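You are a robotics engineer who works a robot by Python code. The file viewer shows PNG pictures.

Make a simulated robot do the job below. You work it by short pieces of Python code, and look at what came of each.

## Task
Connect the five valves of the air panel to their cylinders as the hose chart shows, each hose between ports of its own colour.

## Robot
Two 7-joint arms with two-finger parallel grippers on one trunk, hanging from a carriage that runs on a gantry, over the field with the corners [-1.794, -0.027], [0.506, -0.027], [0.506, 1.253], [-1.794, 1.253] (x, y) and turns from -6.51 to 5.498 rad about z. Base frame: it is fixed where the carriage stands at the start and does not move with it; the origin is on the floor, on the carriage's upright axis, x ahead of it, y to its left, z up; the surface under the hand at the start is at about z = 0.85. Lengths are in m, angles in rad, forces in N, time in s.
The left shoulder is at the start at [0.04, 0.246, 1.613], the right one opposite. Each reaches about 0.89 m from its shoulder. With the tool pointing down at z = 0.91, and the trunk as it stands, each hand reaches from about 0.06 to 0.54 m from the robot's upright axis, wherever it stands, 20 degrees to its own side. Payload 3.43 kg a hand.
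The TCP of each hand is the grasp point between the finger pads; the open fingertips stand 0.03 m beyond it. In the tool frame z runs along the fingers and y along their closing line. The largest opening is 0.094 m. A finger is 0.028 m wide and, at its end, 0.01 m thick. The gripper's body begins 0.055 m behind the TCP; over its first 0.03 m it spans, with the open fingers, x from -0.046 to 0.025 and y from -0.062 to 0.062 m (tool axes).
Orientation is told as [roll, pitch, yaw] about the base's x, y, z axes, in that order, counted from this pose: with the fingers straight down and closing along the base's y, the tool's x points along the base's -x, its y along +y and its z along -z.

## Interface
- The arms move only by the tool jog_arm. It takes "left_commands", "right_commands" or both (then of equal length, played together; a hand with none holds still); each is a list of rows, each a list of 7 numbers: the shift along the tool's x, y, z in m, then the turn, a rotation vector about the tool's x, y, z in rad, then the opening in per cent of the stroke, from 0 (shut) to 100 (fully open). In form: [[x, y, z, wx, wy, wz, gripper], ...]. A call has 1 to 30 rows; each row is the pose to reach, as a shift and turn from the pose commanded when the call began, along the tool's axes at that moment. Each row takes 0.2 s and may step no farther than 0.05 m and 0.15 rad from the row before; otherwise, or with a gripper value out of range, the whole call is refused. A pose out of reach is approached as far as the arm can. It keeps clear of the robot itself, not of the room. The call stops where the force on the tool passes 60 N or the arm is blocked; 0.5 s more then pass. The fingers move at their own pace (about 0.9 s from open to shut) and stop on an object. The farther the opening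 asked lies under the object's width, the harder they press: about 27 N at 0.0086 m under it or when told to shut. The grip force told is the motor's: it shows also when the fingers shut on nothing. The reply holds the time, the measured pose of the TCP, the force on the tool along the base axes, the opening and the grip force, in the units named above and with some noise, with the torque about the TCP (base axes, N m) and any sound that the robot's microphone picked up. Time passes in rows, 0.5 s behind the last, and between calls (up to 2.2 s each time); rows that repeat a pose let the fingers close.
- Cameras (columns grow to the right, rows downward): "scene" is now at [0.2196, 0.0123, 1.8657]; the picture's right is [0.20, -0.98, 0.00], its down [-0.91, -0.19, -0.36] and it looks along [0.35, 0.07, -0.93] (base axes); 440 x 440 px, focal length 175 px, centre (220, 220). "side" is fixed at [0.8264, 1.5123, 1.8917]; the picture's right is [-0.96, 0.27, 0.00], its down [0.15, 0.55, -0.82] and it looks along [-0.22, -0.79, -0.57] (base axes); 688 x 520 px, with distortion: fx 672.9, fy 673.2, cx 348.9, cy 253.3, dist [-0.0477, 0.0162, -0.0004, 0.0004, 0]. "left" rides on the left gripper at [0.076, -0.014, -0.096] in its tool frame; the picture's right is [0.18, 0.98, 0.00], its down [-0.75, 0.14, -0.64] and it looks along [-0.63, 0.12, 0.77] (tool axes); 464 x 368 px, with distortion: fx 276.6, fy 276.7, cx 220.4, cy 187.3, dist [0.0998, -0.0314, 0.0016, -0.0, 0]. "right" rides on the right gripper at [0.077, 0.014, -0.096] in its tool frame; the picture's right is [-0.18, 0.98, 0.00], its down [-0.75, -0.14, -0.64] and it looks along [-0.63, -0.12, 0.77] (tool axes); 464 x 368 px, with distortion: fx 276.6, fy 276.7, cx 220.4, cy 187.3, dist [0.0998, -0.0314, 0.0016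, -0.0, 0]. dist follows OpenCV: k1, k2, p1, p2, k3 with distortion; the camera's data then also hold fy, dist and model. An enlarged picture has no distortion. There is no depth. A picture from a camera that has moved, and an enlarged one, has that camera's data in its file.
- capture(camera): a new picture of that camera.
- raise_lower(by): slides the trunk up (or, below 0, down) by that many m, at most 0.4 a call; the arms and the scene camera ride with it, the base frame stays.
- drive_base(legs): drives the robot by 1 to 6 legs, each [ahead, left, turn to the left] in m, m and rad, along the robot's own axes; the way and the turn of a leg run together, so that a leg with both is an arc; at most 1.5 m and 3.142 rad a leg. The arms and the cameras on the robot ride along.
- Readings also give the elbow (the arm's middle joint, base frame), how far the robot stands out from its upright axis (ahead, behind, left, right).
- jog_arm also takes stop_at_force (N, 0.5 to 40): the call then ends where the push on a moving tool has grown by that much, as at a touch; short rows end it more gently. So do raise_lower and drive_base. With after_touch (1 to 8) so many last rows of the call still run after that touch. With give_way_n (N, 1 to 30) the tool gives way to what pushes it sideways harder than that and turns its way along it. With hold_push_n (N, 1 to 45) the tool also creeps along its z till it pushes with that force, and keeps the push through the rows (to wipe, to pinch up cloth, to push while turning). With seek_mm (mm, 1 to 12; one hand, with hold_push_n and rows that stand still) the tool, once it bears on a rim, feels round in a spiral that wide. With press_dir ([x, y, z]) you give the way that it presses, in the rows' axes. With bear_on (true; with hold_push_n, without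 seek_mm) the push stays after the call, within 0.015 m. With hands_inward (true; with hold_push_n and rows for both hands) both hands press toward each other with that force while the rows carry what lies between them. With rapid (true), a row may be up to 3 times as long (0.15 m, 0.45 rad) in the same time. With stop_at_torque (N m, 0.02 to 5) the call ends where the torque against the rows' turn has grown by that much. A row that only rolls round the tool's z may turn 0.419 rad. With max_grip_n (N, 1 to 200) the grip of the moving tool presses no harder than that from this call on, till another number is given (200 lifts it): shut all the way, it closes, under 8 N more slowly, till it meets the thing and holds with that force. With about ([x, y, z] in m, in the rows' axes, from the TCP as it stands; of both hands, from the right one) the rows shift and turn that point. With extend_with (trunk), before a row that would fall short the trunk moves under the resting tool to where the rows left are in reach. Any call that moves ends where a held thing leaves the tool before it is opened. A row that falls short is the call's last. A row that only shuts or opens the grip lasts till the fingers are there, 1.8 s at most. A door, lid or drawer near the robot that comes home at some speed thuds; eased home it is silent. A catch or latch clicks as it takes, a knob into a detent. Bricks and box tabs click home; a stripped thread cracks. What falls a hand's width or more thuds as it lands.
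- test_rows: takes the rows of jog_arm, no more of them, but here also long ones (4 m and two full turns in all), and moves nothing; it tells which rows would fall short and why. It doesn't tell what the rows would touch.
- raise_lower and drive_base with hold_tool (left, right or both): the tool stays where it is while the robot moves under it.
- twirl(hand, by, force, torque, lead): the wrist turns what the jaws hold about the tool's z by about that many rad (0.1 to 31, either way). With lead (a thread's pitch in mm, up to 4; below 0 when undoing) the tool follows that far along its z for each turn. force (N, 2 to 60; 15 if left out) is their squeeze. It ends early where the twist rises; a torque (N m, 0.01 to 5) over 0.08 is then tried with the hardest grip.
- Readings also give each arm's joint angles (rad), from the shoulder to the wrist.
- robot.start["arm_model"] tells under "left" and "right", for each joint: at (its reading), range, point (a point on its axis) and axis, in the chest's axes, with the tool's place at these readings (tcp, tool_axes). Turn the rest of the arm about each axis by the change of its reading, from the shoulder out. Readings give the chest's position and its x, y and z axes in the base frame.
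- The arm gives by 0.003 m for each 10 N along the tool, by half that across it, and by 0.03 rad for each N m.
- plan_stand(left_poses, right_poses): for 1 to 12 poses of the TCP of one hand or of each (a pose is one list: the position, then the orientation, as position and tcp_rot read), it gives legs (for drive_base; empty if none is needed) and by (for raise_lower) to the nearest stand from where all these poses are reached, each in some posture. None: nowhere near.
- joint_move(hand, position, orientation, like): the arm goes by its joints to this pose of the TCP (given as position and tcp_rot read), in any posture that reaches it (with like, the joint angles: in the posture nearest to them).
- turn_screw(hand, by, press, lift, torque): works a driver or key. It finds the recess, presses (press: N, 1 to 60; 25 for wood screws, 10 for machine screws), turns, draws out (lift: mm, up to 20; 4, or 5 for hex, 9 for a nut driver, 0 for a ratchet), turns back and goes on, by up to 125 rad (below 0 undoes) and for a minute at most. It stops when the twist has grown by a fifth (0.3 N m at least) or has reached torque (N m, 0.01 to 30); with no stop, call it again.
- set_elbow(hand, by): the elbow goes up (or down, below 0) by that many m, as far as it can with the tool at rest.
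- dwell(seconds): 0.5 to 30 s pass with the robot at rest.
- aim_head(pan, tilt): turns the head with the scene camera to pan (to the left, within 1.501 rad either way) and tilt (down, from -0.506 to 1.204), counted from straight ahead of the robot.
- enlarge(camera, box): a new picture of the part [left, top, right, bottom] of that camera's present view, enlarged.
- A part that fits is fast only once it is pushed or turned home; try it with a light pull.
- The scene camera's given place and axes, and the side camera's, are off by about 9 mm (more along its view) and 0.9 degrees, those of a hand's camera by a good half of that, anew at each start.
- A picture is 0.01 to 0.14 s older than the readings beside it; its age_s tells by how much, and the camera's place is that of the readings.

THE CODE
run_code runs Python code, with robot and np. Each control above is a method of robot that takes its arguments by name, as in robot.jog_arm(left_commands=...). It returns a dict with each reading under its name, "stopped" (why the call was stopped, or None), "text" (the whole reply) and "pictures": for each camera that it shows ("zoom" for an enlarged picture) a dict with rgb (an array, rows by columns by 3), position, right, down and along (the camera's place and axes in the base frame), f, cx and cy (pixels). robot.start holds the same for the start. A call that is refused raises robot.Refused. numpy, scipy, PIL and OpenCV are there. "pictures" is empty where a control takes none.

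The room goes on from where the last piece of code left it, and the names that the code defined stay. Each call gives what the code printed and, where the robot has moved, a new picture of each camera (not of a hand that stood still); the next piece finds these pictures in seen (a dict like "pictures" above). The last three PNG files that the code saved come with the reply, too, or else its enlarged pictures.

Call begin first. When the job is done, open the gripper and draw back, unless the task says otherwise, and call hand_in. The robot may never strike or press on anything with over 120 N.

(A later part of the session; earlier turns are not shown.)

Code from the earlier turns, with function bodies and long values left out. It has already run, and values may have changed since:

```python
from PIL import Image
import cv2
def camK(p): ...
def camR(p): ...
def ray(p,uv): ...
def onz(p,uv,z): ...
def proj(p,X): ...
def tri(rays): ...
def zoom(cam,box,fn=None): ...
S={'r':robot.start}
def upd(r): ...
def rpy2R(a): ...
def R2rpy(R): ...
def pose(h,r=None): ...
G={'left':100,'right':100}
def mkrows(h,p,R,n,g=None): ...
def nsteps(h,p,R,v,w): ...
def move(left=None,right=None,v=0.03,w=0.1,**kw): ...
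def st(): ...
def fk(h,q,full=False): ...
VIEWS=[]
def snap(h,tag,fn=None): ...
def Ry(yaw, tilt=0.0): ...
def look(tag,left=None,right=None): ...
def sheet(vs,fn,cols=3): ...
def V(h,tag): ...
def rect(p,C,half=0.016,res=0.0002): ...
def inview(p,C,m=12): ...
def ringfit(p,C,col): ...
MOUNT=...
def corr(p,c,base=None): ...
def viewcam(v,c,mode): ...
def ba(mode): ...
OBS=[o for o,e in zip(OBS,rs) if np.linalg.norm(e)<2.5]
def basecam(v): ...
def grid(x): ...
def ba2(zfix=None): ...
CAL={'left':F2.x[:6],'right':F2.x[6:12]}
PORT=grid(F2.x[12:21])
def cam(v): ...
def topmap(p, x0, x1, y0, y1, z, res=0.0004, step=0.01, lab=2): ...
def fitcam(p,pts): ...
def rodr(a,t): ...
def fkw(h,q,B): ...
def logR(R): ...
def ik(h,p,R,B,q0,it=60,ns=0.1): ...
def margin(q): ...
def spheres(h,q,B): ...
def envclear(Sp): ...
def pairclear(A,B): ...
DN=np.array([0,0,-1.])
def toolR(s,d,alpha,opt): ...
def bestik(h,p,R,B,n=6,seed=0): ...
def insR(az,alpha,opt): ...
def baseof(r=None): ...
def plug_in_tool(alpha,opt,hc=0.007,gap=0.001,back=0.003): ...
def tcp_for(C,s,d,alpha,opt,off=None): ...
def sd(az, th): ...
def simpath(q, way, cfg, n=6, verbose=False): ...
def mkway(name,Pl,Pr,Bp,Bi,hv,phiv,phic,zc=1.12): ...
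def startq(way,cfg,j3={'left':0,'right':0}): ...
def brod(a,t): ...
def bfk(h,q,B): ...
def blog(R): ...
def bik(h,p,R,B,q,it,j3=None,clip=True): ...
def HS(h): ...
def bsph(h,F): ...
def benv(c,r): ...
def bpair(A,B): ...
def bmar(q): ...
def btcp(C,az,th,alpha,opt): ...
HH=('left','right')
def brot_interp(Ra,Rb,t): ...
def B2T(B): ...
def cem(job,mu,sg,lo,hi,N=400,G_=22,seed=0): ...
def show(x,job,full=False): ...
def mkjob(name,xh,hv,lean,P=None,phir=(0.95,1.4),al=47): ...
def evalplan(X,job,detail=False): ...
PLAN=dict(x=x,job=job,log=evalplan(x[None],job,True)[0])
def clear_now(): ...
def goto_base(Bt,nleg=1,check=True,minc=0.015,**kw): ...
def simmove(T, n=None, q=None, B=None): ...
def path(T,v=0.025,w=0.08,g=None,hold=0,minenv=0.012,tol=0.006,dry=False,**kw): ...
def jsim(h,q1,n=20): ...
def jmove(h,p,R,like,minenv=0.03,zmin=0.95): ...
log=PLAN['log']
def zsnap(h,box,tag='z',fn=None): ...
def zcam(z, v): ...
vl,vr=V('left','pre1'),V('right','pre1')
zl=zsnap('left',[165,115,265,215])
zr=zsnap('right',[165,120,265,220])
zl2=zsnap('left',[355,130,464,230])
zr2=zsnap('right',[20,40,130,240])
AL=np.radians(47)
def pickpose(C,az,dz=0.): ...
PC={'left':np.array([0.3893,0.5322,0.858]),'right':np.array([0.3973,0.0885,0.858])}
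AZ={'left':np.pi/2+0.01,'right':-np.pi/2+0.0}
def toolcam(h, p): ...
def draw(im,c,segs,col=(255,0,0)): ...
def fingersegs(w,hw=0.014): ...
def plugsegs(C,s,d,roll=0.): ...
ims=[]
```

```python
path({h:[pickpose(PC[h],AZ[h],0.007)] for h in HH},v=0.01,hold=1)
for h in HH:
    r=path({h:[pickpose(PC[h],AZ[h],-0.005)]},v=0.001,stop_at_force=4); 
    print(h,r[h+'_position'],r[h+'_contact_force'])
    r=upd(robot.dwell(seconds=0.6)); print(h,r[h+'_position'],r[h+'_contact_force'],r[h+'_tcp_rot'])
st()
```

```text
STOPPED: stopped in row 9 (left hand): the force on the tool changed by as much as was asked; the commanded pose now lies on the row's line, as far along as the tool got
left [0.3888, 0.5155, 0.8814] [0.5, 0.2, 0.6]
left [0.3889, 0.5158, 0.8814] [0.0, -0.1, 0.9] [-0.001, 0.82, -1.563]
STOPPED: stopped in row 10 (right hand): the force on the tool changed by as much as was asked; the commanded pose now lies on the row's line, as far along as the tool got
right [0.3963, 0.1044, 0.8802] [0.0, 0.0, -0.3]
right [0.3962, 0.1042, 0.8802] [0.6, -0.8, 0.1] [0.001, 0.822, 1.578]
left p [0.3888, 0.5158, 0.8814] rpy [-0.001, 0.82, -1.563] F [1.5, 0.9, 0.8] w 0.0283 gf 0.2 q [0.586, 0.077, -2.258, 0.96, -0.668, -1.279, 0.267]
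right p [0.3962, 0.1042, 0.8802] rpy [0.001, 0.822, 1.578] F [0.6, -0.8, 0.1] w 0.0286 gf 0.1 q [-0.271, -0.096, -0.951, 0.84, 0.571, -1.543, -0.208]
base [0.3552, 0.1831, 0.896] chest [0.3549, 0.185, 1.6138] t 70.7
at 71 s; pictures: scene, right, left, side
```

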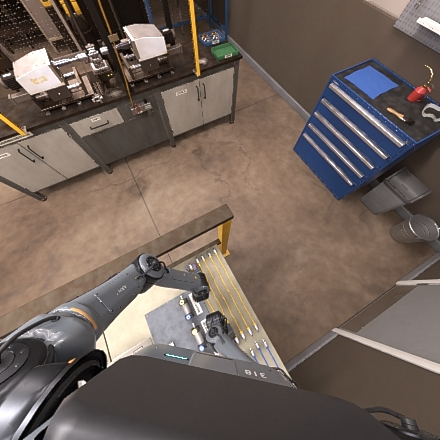

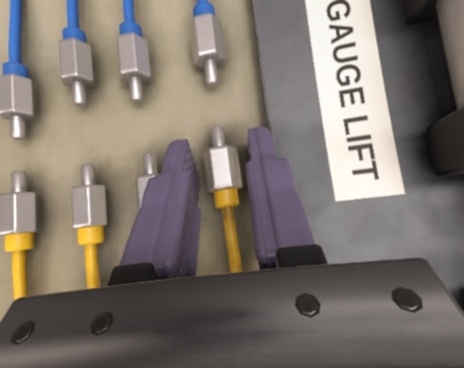

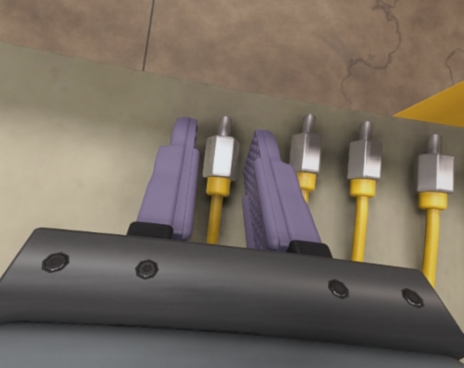

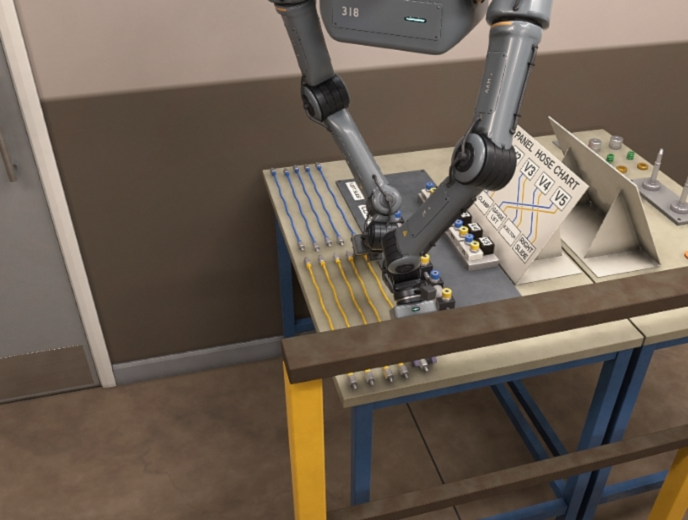

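```python
def grip(n=4,**g):
    G.update(g); return upd(robot.jog_arm(**{h+'_commands':[[0,0,0,0,0,0,float(G[h])]]*n for h in g}))
path({h:[pickpose(PC[h],AZ[h],0.0005 if h=='right' else 0.001)] for h in HH},v=0.01,hold=1)
GP={h:pose(h) for h in HH}; st()
r=grip(4,left=0,right=0); st()
def handzoom(off=None,roll=0.,fn='a.png',k=1.5):
    ims=[]
    for h,box in (('left',[160,105,300,216]),('right',[150,115,290,226])):
        z=zsnap(h,box); im=cv2.resize(z['p']['rgb'],None,fx=k,fy=k,interpolation=cv2.INTER_CUBIC)
        c=toolcam(h,z['p']); c['f']*=k; c['cx']=c['cx']*k+(k-1)/2; c['cy']=c['cy']*k+(k-1)/2
        if off is not None: draw(im,c,plugsegs(off[h],ST,DT,roll),(0,160,0))
        ims.append(im); S['z'+h]=z
    sheet(ims,fn,2)
Rt=toolR(np.array([0,1.,0]),DN,AL,'B'); ST=Rt.T@np.array([0,1.,0]); DT=Rt.T@DN
OFF={}
for h in HH:
    p,R=GP[h]; o=R.T@(PC[h]-p); o[1]=0; OFF[h]=o
print(OFF,ST,DT); handzoom(OFF)
```

```text
left p [0.3878, 0.5148, 0.8811] rpy [-0.001, 0.82, -1.563] F [0.9, -0.4, 0.0] w 0.0283 gf 0.1 q [0.588, 0.079, -2.257, 0.963, -0.67, -1.281, 0.267]
right p [0.3981, 0.105, 0.883] rpy [-0.001, 0.822, 1.568] F [0.5, 0.4, 0.3] w 0.0286 gf 0.0 q [-0.274, -0.089, -0.949, 0.857, 0.576, -1.553, -0.209]
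base [0.3552, 0.1831, 0.896] chest [0.3549, 0.1849, 1.6138] t 71.5
left p [0.3877, 0.5148, 0.8811] rpy [-0.001, 0.82, -1.563] F [0.7, 0.0, 0.0] w 0.017 gf 26.7 q [0.588, 0.079, -2.257, 0.963, -0.67, -1.281, 0.267]
right p [0.3983, 0.1061, 0.8817] rpy [-0.001, 0.822, 1.568] F [-0.2, 1.1, 0.3] w 0.0171 gf 26.9 q [-0.272, -0.089, -0.949, 0.855, 0.576, -1.553, -0.209]
base [0.3552, 0.1831, 0.896] chest [0.3549, 0.185, 1.6138] t 72.8
{'left': array([-0.005 ,  0.    ,  0.0285]), 'right': array([-0.0071,  0.    ,  0.0291])} [0.682  0.     0.7314] [-0.7314  0.      0.682 ]
at 73 s; pictures: scene, right, left, side, a.png
```

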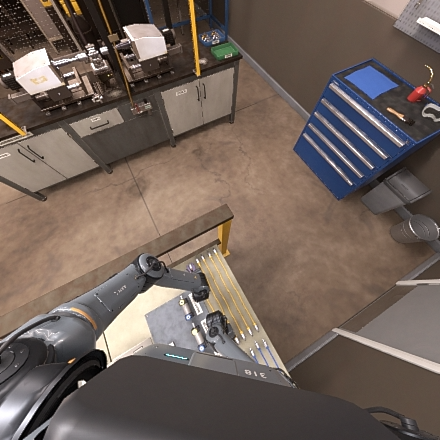

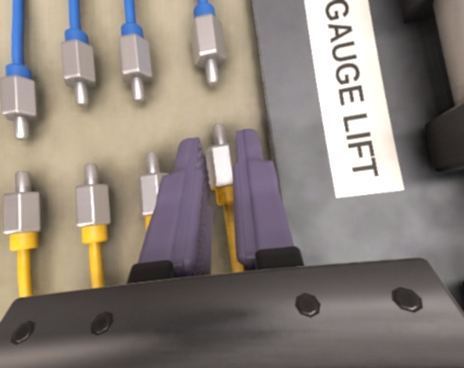

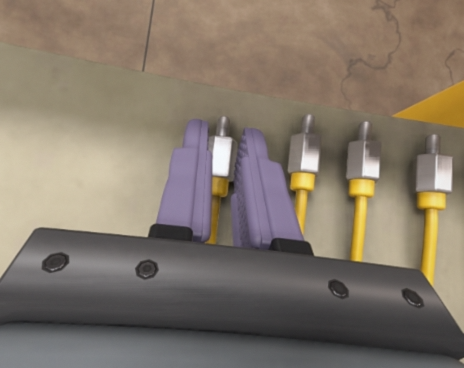

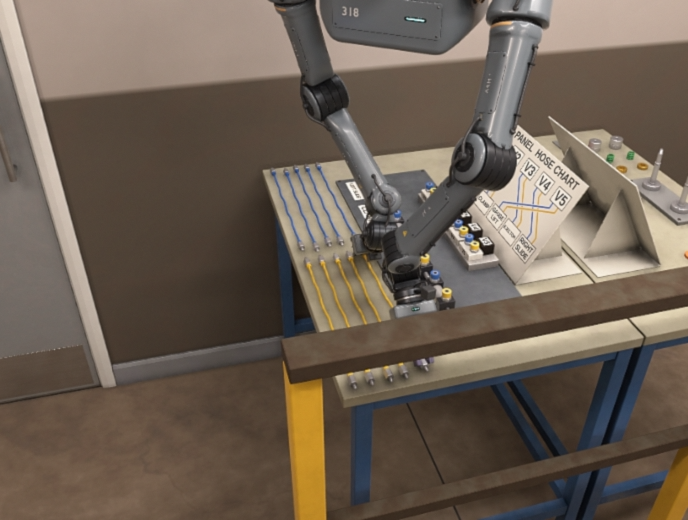

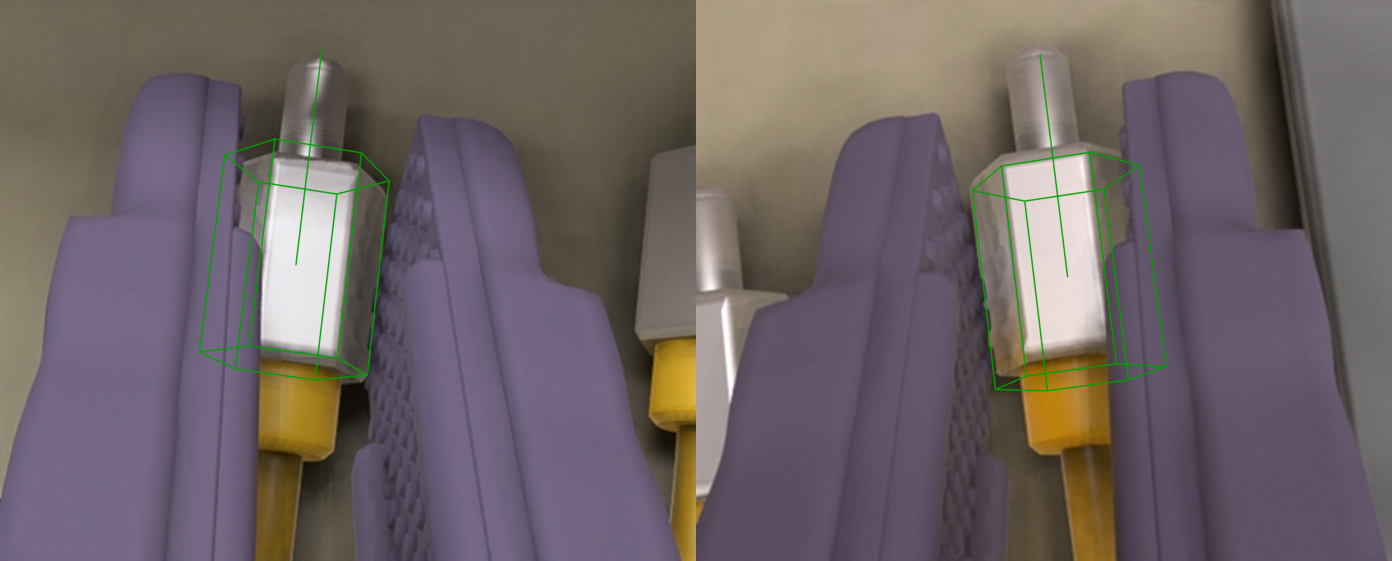

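```python
for h in HH:
    p,R=pose(h); o=R.T@(PC[h]-p); o[1]=0; OFF[h]=o
OFF['left']=OFF['left']-0.0008*ST; print(OFF)
def hp(h,C,az,th): return tcp_for(C,*sd(az,th),AL,'B',OFF[h])
def plugpos(h,r=None):
    p,R=pose(h,r); return p+R@OFF[h]
def archway(ts,he):
    mid=(PC['left']+PC['right'])/2; hl=np.linalg.norm(PC['left']-mid); sh=np.array([0,-np.sign(mid[1])*(0.125 if mid[1]>0 else 0.16),0])
    return {h:[hp(h,mid+sh*t+(PC[h]-mid)/hl*(hl-0.002-(hl-he)*t**1.4)+[0,0,0.03+0.07*t],AZ[h],t*np.pi/2) for t in ts] for h in HH}
he=0.139
T=archway([0,0.125,0.25,0.375,0.5],he); path(T,v=0.012,w=0.06); st(); print(clear_now())
handzoom(OFF); zoom('side',[270,150,450,400],'b.png');
```

```text
{'left': array([-0.0056,  0.    ,  0.0279]), 'right': array([-0.0054,  0.    ,  0.029 ])}
left p [0.3927, 0.4417, 0.952] rpy [0.003, 0.038, -1.561] F [0.8, -0.4, 0.2] w 0.017 gf 26.9 q [0.843, 0.435, -2.105, 1.613, -0.705, -0.717, 0.169]
right p [0.3971, 0.0537, 0.9522] rpy [0.0, 0.034, 1.567] F [0.3, 0.1, -0.7] w 0.0171 gf 27.2 q [-0.674, 0.466, -1.127, 1.686, 0.693, -0.897, -0.099]
base [0.3552, 0.1831, 0.896] chest [0.3549, 0.185, 1.6142] t 77.1
({'left': 0.045, 'right': 0.227}, 0.285)
at 78 s; pictures: scene, right, left, side, a.png, b.png
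```

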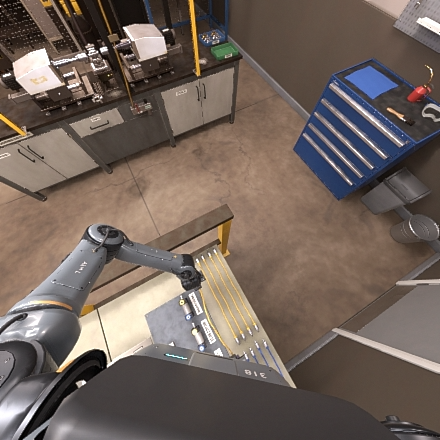

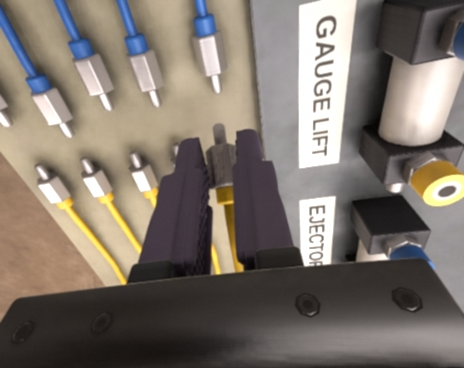

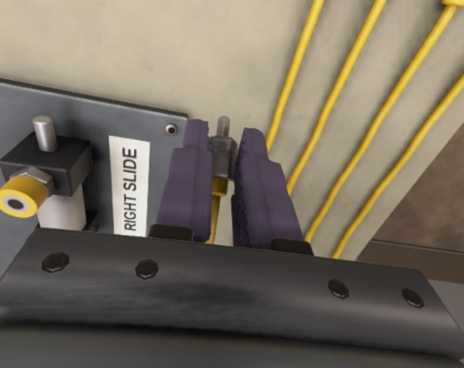

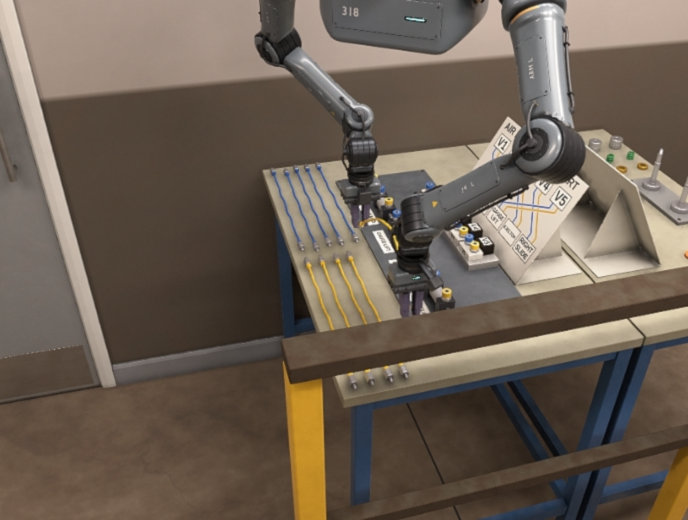

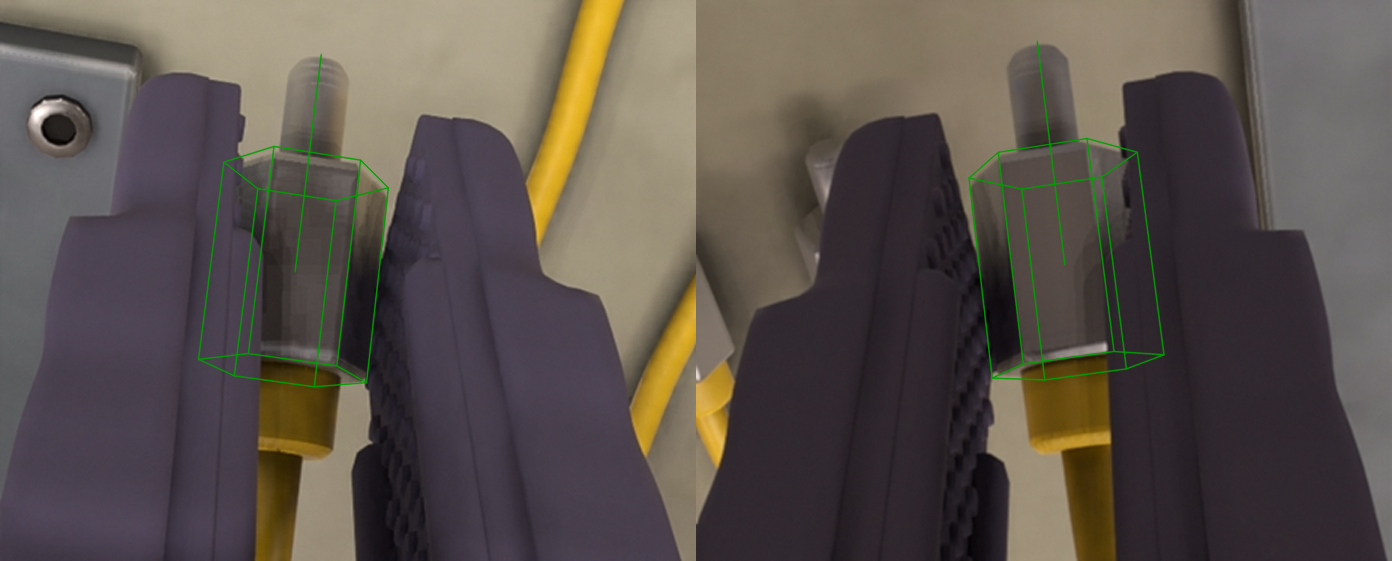

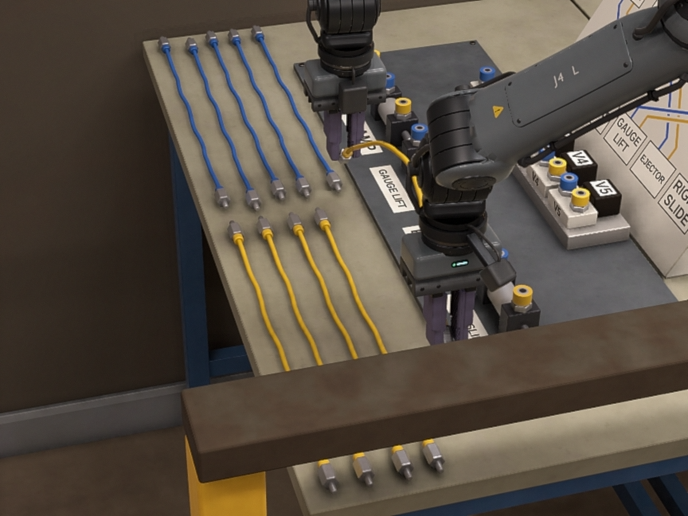

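```python
T=archway([0.625,0.75,0.875,1],he)
for h in HH:
    for i in (10,11,12):
        p,R=log[i][2][h]; T[h].append((p,R))
path(T,v=0.015,w=0.06); st(); print(clear_now())
handzoom(OFF); zoom('side',[270,110,470,330],'b.png');
```

```text
left p [0.5409, 0.3303, 1.0945] rpy [0.001, -0.749, -1.571] F [0.3, -0.1, -0.6] w 0.017 gf 27.2 q [0.986, 0.278, -1.843, 1.559, -0.881, 0.162, 0.29]
right p [0.5378, 0.0062, 1.0977] rpy [0.002, -0.753, 1.573] F [-0.9, 0.1, -0.8] w 0.0171 gf 27.2 q [-0.895, 1.161, -1.168, 1.997, 0.852, 0.117, 0.251]
base [0.3551, 0.1831, 0.896] chest [0.3538, 0.1859, 1.6135] t 85.5
({'left': 0.104, 'right': 0.173}, 0.315)
at 86 s; pictures: scene, right, left, side, a.png, b.png
```

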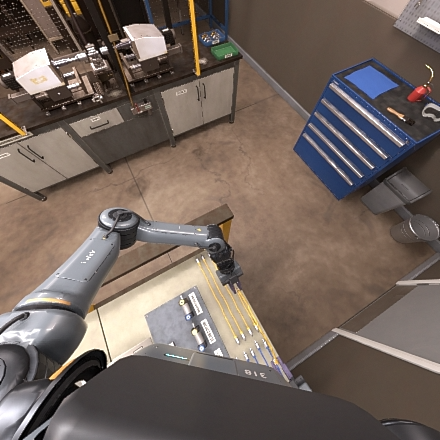

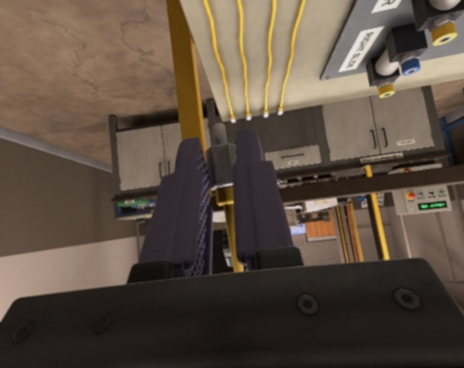

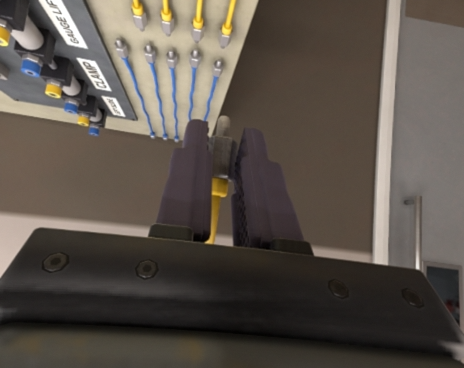

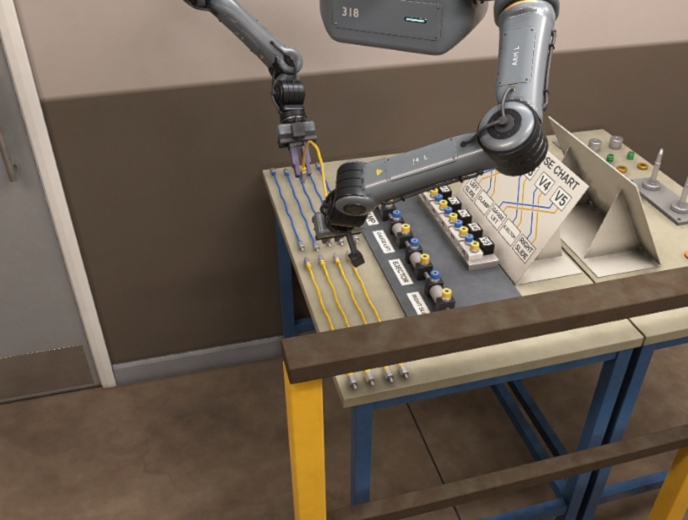

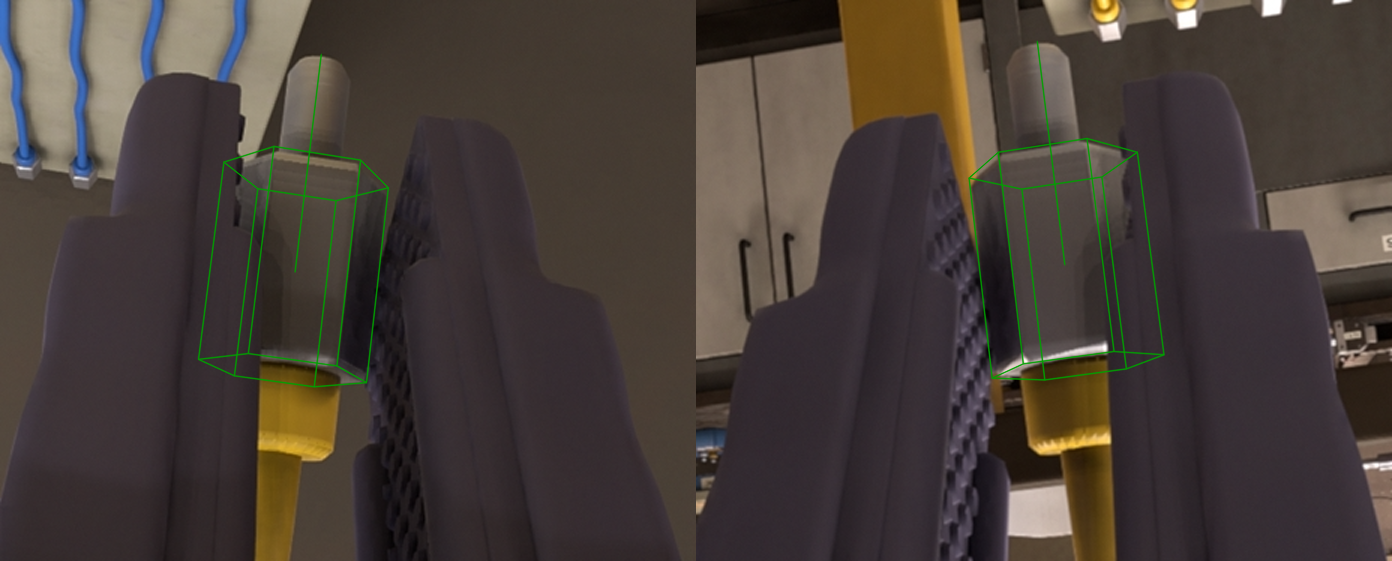

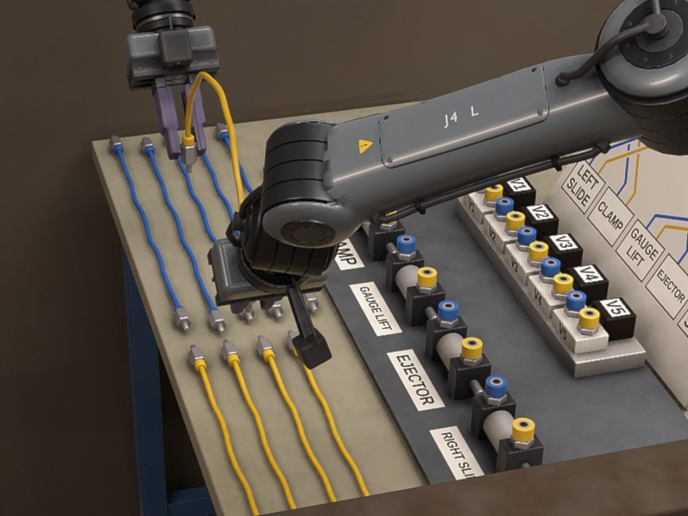

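```python
x=PLAN['x']; goto_base(x[4:8],2); upd(robot.dwell(seconds=0.5))
TG={'right':PORT['V4y'].copy(),'left':PORT['RSy'].copy()}; AZI={'right':x[22],'left':x[23]}
T={h:[hp(h,np.r_[TG[h][:2],1.08],AZI[h],np.pi/2),hp(h,np.r_[TG[h][:2],1.0],AZI[h],np.pi/2)] for h in HH}
print(simmove(T)); path(T,v=0.015,w=0.05); upd(robot.dwell(seconds=0.5)); st(); print(clear_now())
def overlay(box,fn):
    z=zoom('side',box); c=corr(z,CAL['side']); im=z['rgb'].copy(); B=baseof()[None]
    for h in HH:
        cs_,rs_=bsph(h,bfk(h,np.array([S['r'][h+'_joint angles']]),B))
        for C,r_ in zip(cs_[0],rs_):
            u=proj(c,C)[0]; cv2.circle(im,(int(u[0]),int(u[1])),int(r_*c['f']/((C-c['position'])@c['along'])),(255,0,0),1,cv2.LINE_AA)
    Image.fromarray(im).save(fn)
overlay([330,80,590,300],'b.png')
```

```text
ride clearance 0.064
base [0.115, 0.2197, 0.315] want [0.116 0.216 0.321]
({'lim': 0.27, 'env': 0.06, 'pair': 0.314, 'err': 0.0}, {'left': array([ 0.99,  0.46, -2.04,  1.4 , -0.9 ,  0.34, -0.19]), 'right': array([-0.68,  0.71, -1.21,  1.78,  0.61, -0.05, -0.02])})
left p [0.2966, 0.4011, 1.0169] rpy [-0.002, -0.745, -2.347] F [0.2, -0.6, -0.7] w 0.017 gf 26.9 q [0.984, 0.466, -2.023, 1.415, -0.913, 0.326, -0.187]
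right p [0.1262, 0.1293, 1.019] rpy [-0.005, -0.75, 1.142] F [0.7, 0.1, 0.0] w 0.0171 gf 27.1 q [-0.693, 0.707, -1.194, 1.789, 0.602, -0.059, -0.038]
base [0.1145, 0.2198, 0.313] chest [0.1125, 0.218, 1.6125] t 93.7
({'left': 0.06, 'right': 0.075}, 0.31)
at 94 s; pictures: scene, right, left, side, b.png
```

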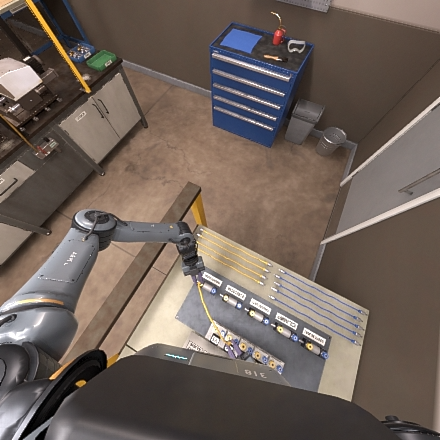

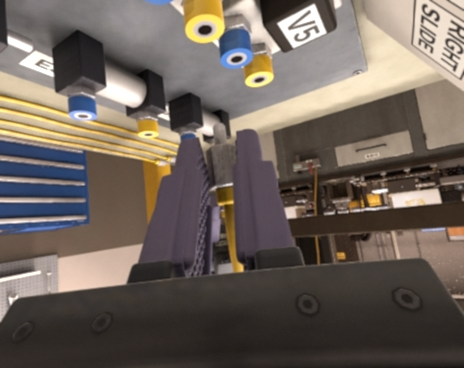

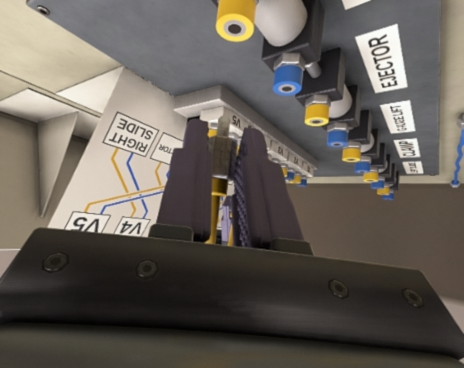

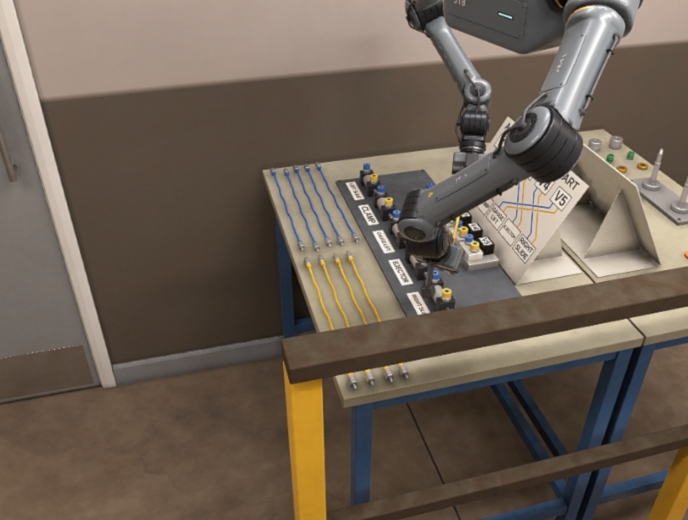

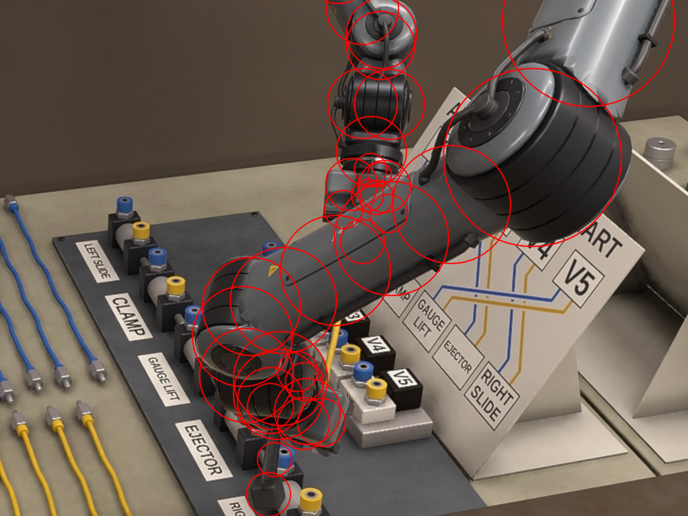

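```python
def addobs(i,mx=14):
    v=VIEWS[i]; c=cam(v); n=0
    for k,C in PORT.items():
        if k in USED: continue
        d=C-c['position']
        if inview(c,C) and -d[2]/np.linalg.norm(d)>0.35:
            o=ringfit(c,C,k[-1])
            if o is not None and o[1]<mx:
                X=onz(c,o[0],C[2]); print(v['h'],k,((X-C)*1000).round(1),round(o[1],1))
                if np.linalg.norm(X-C)<0.007: OBS.append((i,k,o[0],o[1]))
USED=set()
for z in (1.0,0.98):
    if z<1: path({h:[hp(h,np.r_[TG[h][:2],z],AZI[h],np.pi/2)] for h in HH},v=0.01); upd(robot.dwell(seconds=0.6))
    for h in HH: snap(h,'i%g'%z); addobs(len(VIEWS)-1)
F2=ba2()
```

```text
left EJy [-0.1 -0.4  0. ] 6.8
left RSb [-0.2 -0.6  0. ] 7.8
left RSy [-0.4 -0.7  0. ] 5.3
right V4y [0.8 1.7 0. ] 5.6
right V5b [0.8 1.9 0. ] 8.2
right V5y [0.9 2.1 0. ] 7.6
right EJb [1.5 1.6 0. ] 10.8
left RSb [-1.7 -1.9  0. ] 10.9
left RSy [-1.7 -1.5  0. ] 7.5
right V4b [0.6 1.  0. ] 9.3
right V4y [0.7 1.1 0. ] 6.7
right V5b [0.7 1.1 0. ] 9.0
right V5y [0.8 1.3 0. ] 8.0
cost 0.37212966447822626
[-0.0008  0.001  -0.0037  0.0013  0.0034  0.0086] [0.0004 0.0006 0.0005 0.0011 0.001  0.0007]
[-0.0005 -0.0052  0.0004 -0.0018  0.0003 -0.0069] [0.0003 0.0006 0.0005 0.0009 0.0008 0.0006]
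[ 0.1366 -0.1044  0.036   0.2806 -0.2694  0.145   0.074   0.9249  0.925 ] [0.0002 0.0003 0.     0.0002 0.0004 0.0001 0.0001 0.0006 0.0006]
at 95 s; pictures: scene, right, left, side
```

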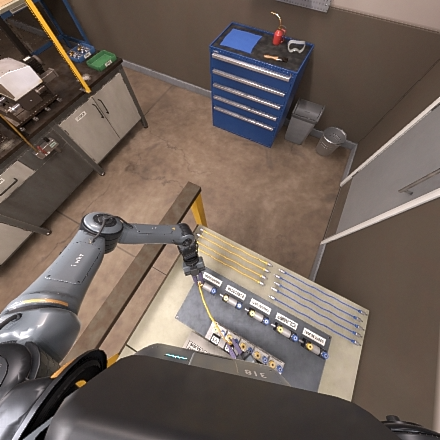

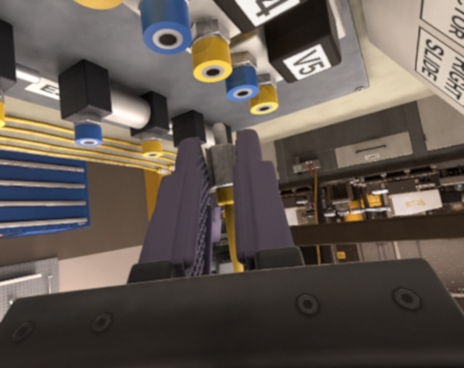

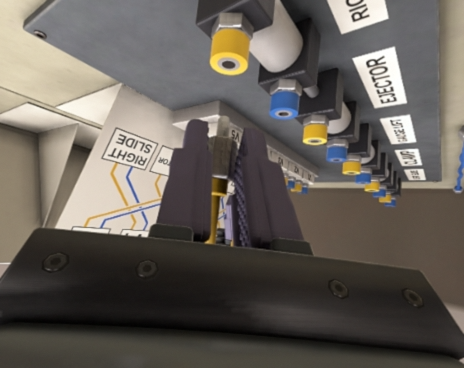

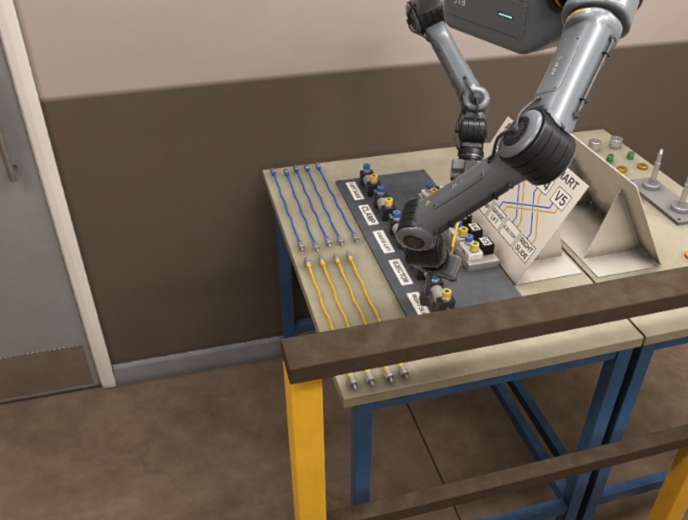

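```python
CAL['left']=F2.x[:6]; CAL['right']=F2.x[6:12]; PORT=grid(F2.x[12:21])
TG={'right':PORT['V4y'].copy(),'left':PORT['RSy'].copy()}
def above(h,dz,dxy=(0,0)): return hp(h,TG[h]+[dxy[0],dxy[1],dz],AZI[h],np.pi/2)
def settle(T,tol=0.0006,n=3):
    for k in range(n):
        bad={h:[t] for h,t in T.items() if np.linalg.norm(pose(h)[0]-t[0])>tol or np.linalg.norm(logR(pose(h)[1]@t[1].T))>0.012}
        if not bad: break
        path(bad,v=0.005,hold=2)
def circ(C,r,n=24):
    P=[C+r*np.array([np.cos(a),np.sin(a),0]) for a in np.linspace(0,2*np.pi,n+1)]; return list(zip(P[:-1],P[1:]))
def portzoom(hs=HH,fn='a.png',k=1.5):
    ims=[]
    for h in hs:
        box=[160,80,300,191] if h=='left' else [150,85,290,196]
        z=zsnap(h,box); im=cv2.resize(z['p']['rgb'],None,fx=k,fy=k,interpolation=cv2.INTER_CUBIC)
        c=toolcam(h,z['p']); c['f']*=k; c['cx']=c['cx']*k+(k-1)/2; c['cy']=c['cy']*k+(k-1)/2
        draw(im,c,plugsegs(OFF[h],ST,DT),(0,160,0))
        p,R=pose(h); draw(im,c,[(R.T@(a-p),R.T@(b-p)) for a,b in circ(TG[h],0.0105)+circ(TG[h],0.0037)],(255,0,0))
        ims.append(im); S['z'+h]=z
    sheet(ims,fn,2)
path({h:[above(h,0.031)] for h in HH},v=0.006,hold=2); settle({h:above(h,0.030) for h in HH})
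for h in HH: print(h,(plugpos(h)-TG[h])*1000)
st(); portzoom(); zoom('side',[410,210,490,310],'b.png');
```

```text
left [ 1.6786 -1.2907 31.0182]
right [ 1.2253  0.6706 29.4233]
left p [0.2986, 0.3997, 0.9726] rpy [-0.001, -0.749, -2.353] F [-0.6, 0.0, -0.3] w 0.017 gf 27.3 q [0.913, 0.367, -2.056, 1.204, -0.88, 0.386, -0.267]
right p [0.1278, 0.1267, 0.9718] rpy [-0.006, -0.754, 1.142] F [-0.5, -0.2, 0.0] w 0.0171 gf 26.5 q [-0.642, 0.63, -1.175, 1.606, 0.552, 0.017, 0.026]
base [0.1145, 0.2198, 0.313] chest [0.1125, 0.218, 1.6125] t 99.5
at 100 s; pictures: scene, right, left, side, a.png, b.png
```

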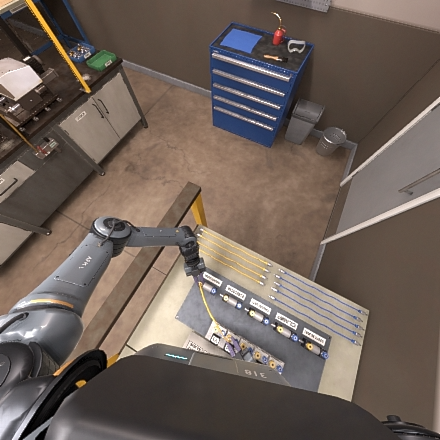

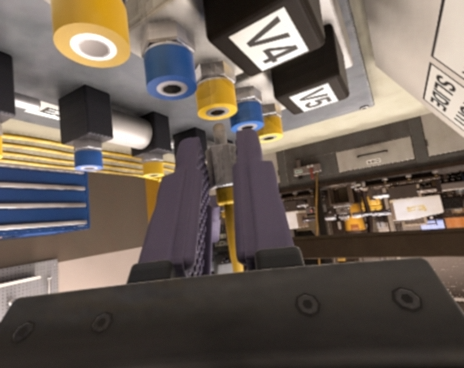

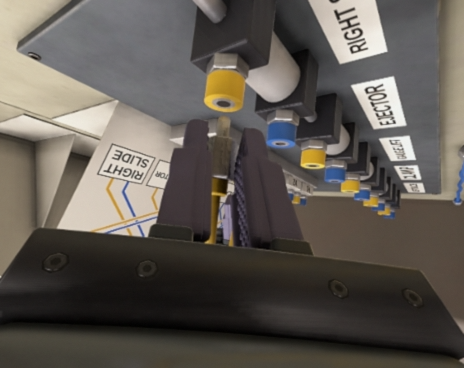

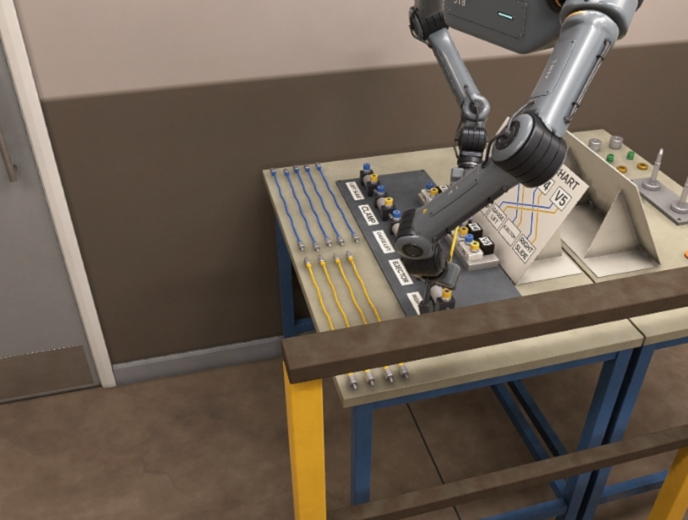

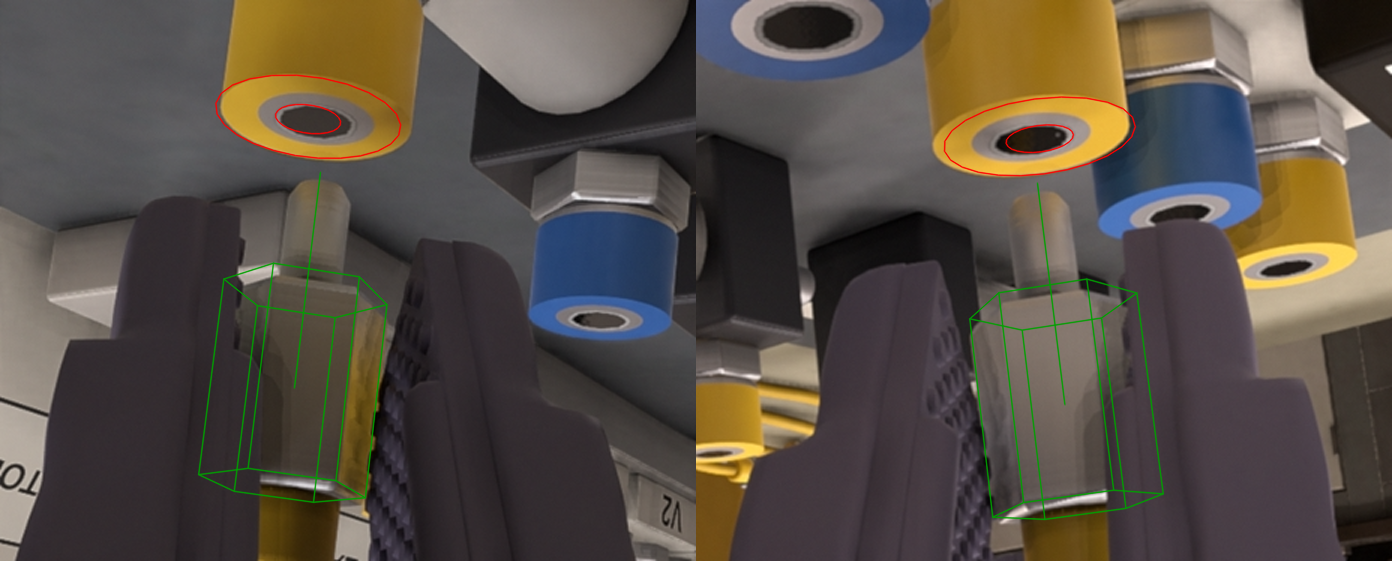

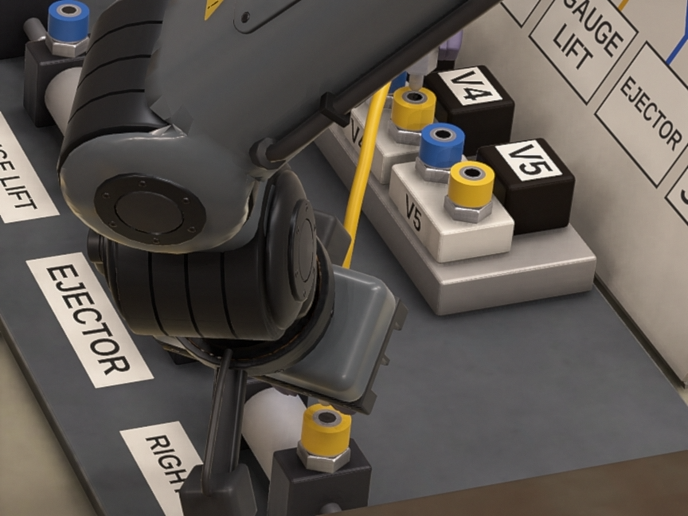

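```python
zs_=corr(zoom('side',[410,210,490,310]),CAL['side'])
ims=[]
for z in (0.915,0.925):
    ims+=[topmap(zs_,0.07,0.16,0.16,0.25,z,0.00025),topmap(cam(V('left','s1')),0.07,0.16,0.16,0.25,z,0.00025),topmap(cam(V('left','s3')),0.07,0.16,0.16,0.25,z,0.00025)]
sheet(ims,'a.png',3)
```

```text
at 100 s; pictures: a.png
```

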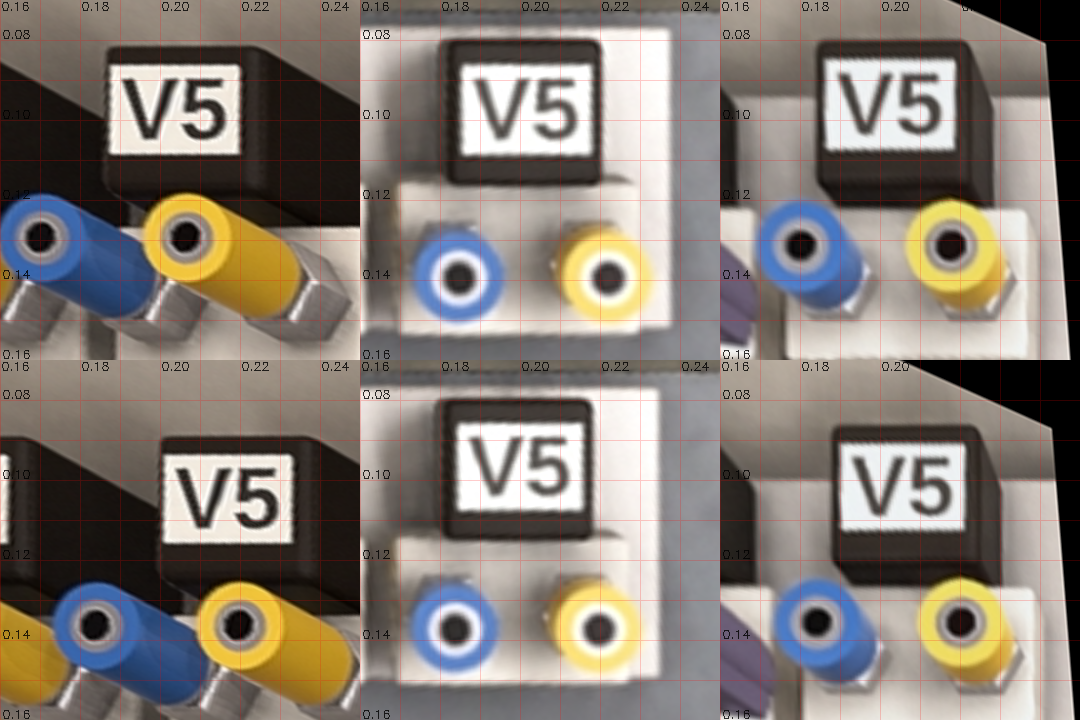

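```python
def rep(h,tag=''):
    r=S['r']; print(tag,h,'plug-port mm',((plugpos(h)-TG[h])*1000).round(1),'F',r[h+'_contact_force'],'T',r[h+'_torque'],'w',r[h+'_grip_width'],[l for l in r['text'].split('\n') if 'sound' in l or 'heard' in l or 'click' in l])
r=path({'right':[above('right',0.008)]},v=0.001,stop_at_force=8); rep('right'); print(r['text'])
portzoom(('right',))
```

```text
STOPPED: stopped in row 18 (right hand): the force on the tool changed by as much as was asked; the commanded pose now lies on the row's line, as far along as the tool got
 right plug-port mm [-0.1  0.8 16.1] F [0.2, 0.3, -1.8] T [-0.03, 0.0, 0.02] w 0.0171 []
time_s: 103.6
left_position: [0.2985, 0.3998, 0.9727]
left_tcp_rot: [-0.001, -0.749, -2.353]
left_contact_force: [0.6, -0.4, 0.0]
left_torque: [0.01, -0.01, 0.02]
left_grip_width: 0.017
left_grasp_force: 26.8
left_joint angles: [0.911, 0.367, -2.056, 1.203, -0.88, 0.387, -0.267]
left_elbow: [0.2796, 0.6325, 1.4008]
right_position: [0.1267, 0.1268, 0.9585]
right_tcp_rot: [0.009, -0.751, 1.133]
right_contact_force: [0.2, 0.3, -1.8]
right_torque: [-0.03, 0.0, 0.02]
right_grip_width: 0.0171
right_grasp_force: 27.1
right_joint angles: [-0.614, 0.609, -1.187, 1.546, 0.541, 0.037, 0.061]
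right_elbow: [0.128, -0.2138, 1.3643]
right joints allow a turn about the tool's z of: [3.84, -3.491]
trunk travel left (down, up): [-0.766, 0.015]
robot x, y, heading: [0.1145, 0.2198, 0.313]
stands out: [0.443, 0.203, 0.426, 0.497]
chest position: [0.1125, 0.218, 1.6129]
chest axes: [[0.9504, 0.3112, 0.0], [-0.3112, 0.9504, 0.0], [0.0, 0.0, 1.0]]
head pan, tilt: [0.204, 1.201]
stopped in row 18 (right hand): the force on the tool changed by as much as was asked; the commanded pose now lies on the row's line, as far along as the tool got
at 104 s; pictures: scene, right, side, a.png
```

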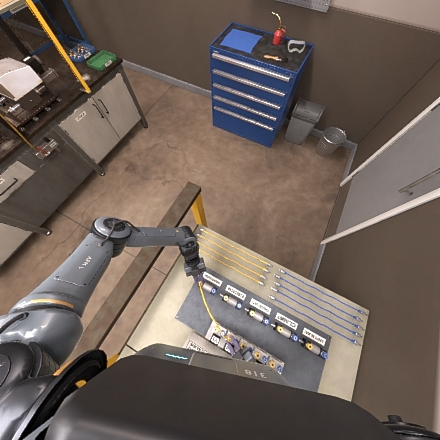

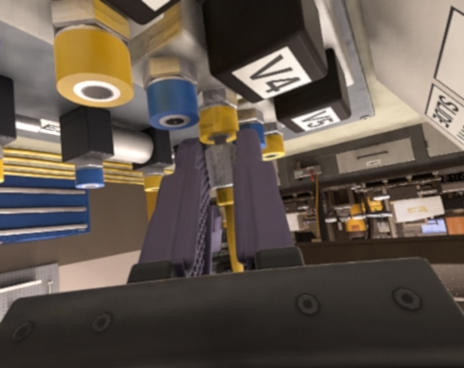

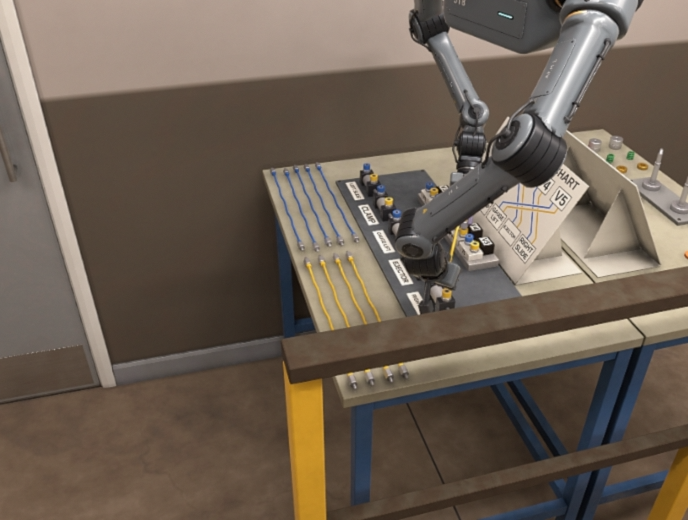

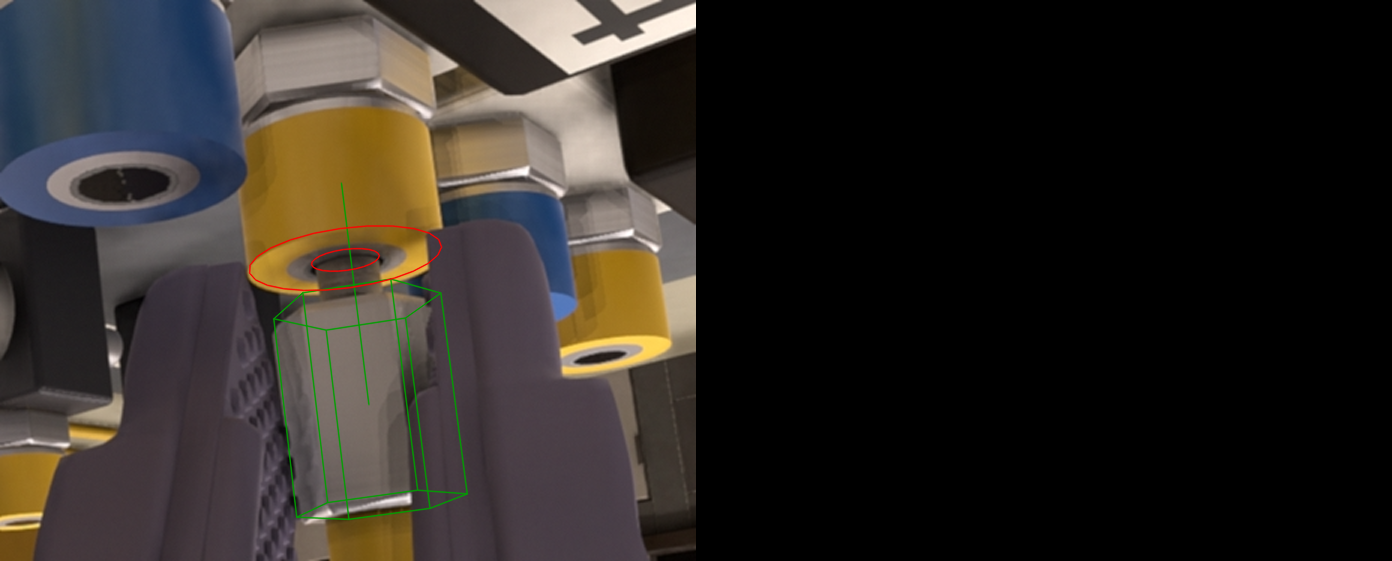

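```python
def press(h,F,n=8,**kw):
    p,R=pose(h); d=R.T@DN
    r=upd(robot.jog_arm(**{h+'_commands':[[0,0,0,0,0,0,float(G[h])]]*n},hold_push_n=F,press_dir=[float(z) for z in d],**kw))
    rep(h,'press'); print('   ',[l for l in r['text'].split('\n') if not l.startswith(('left_','right_','time_s','trunk','robot x','stands','chest','head pan','left joints','right joints'))]); return r
press('right',18); portzoom(('right',))
```

```text
press right plug-port mm [-1.8 -0.4 10.2] F [0.6, -2.9, 12.7] T [0.26, -0.19, 0.0] w 0.0171 ['heard: snap']
    ['heard: snap']
at 105 s; pictures: scene, right, side, a.png
```

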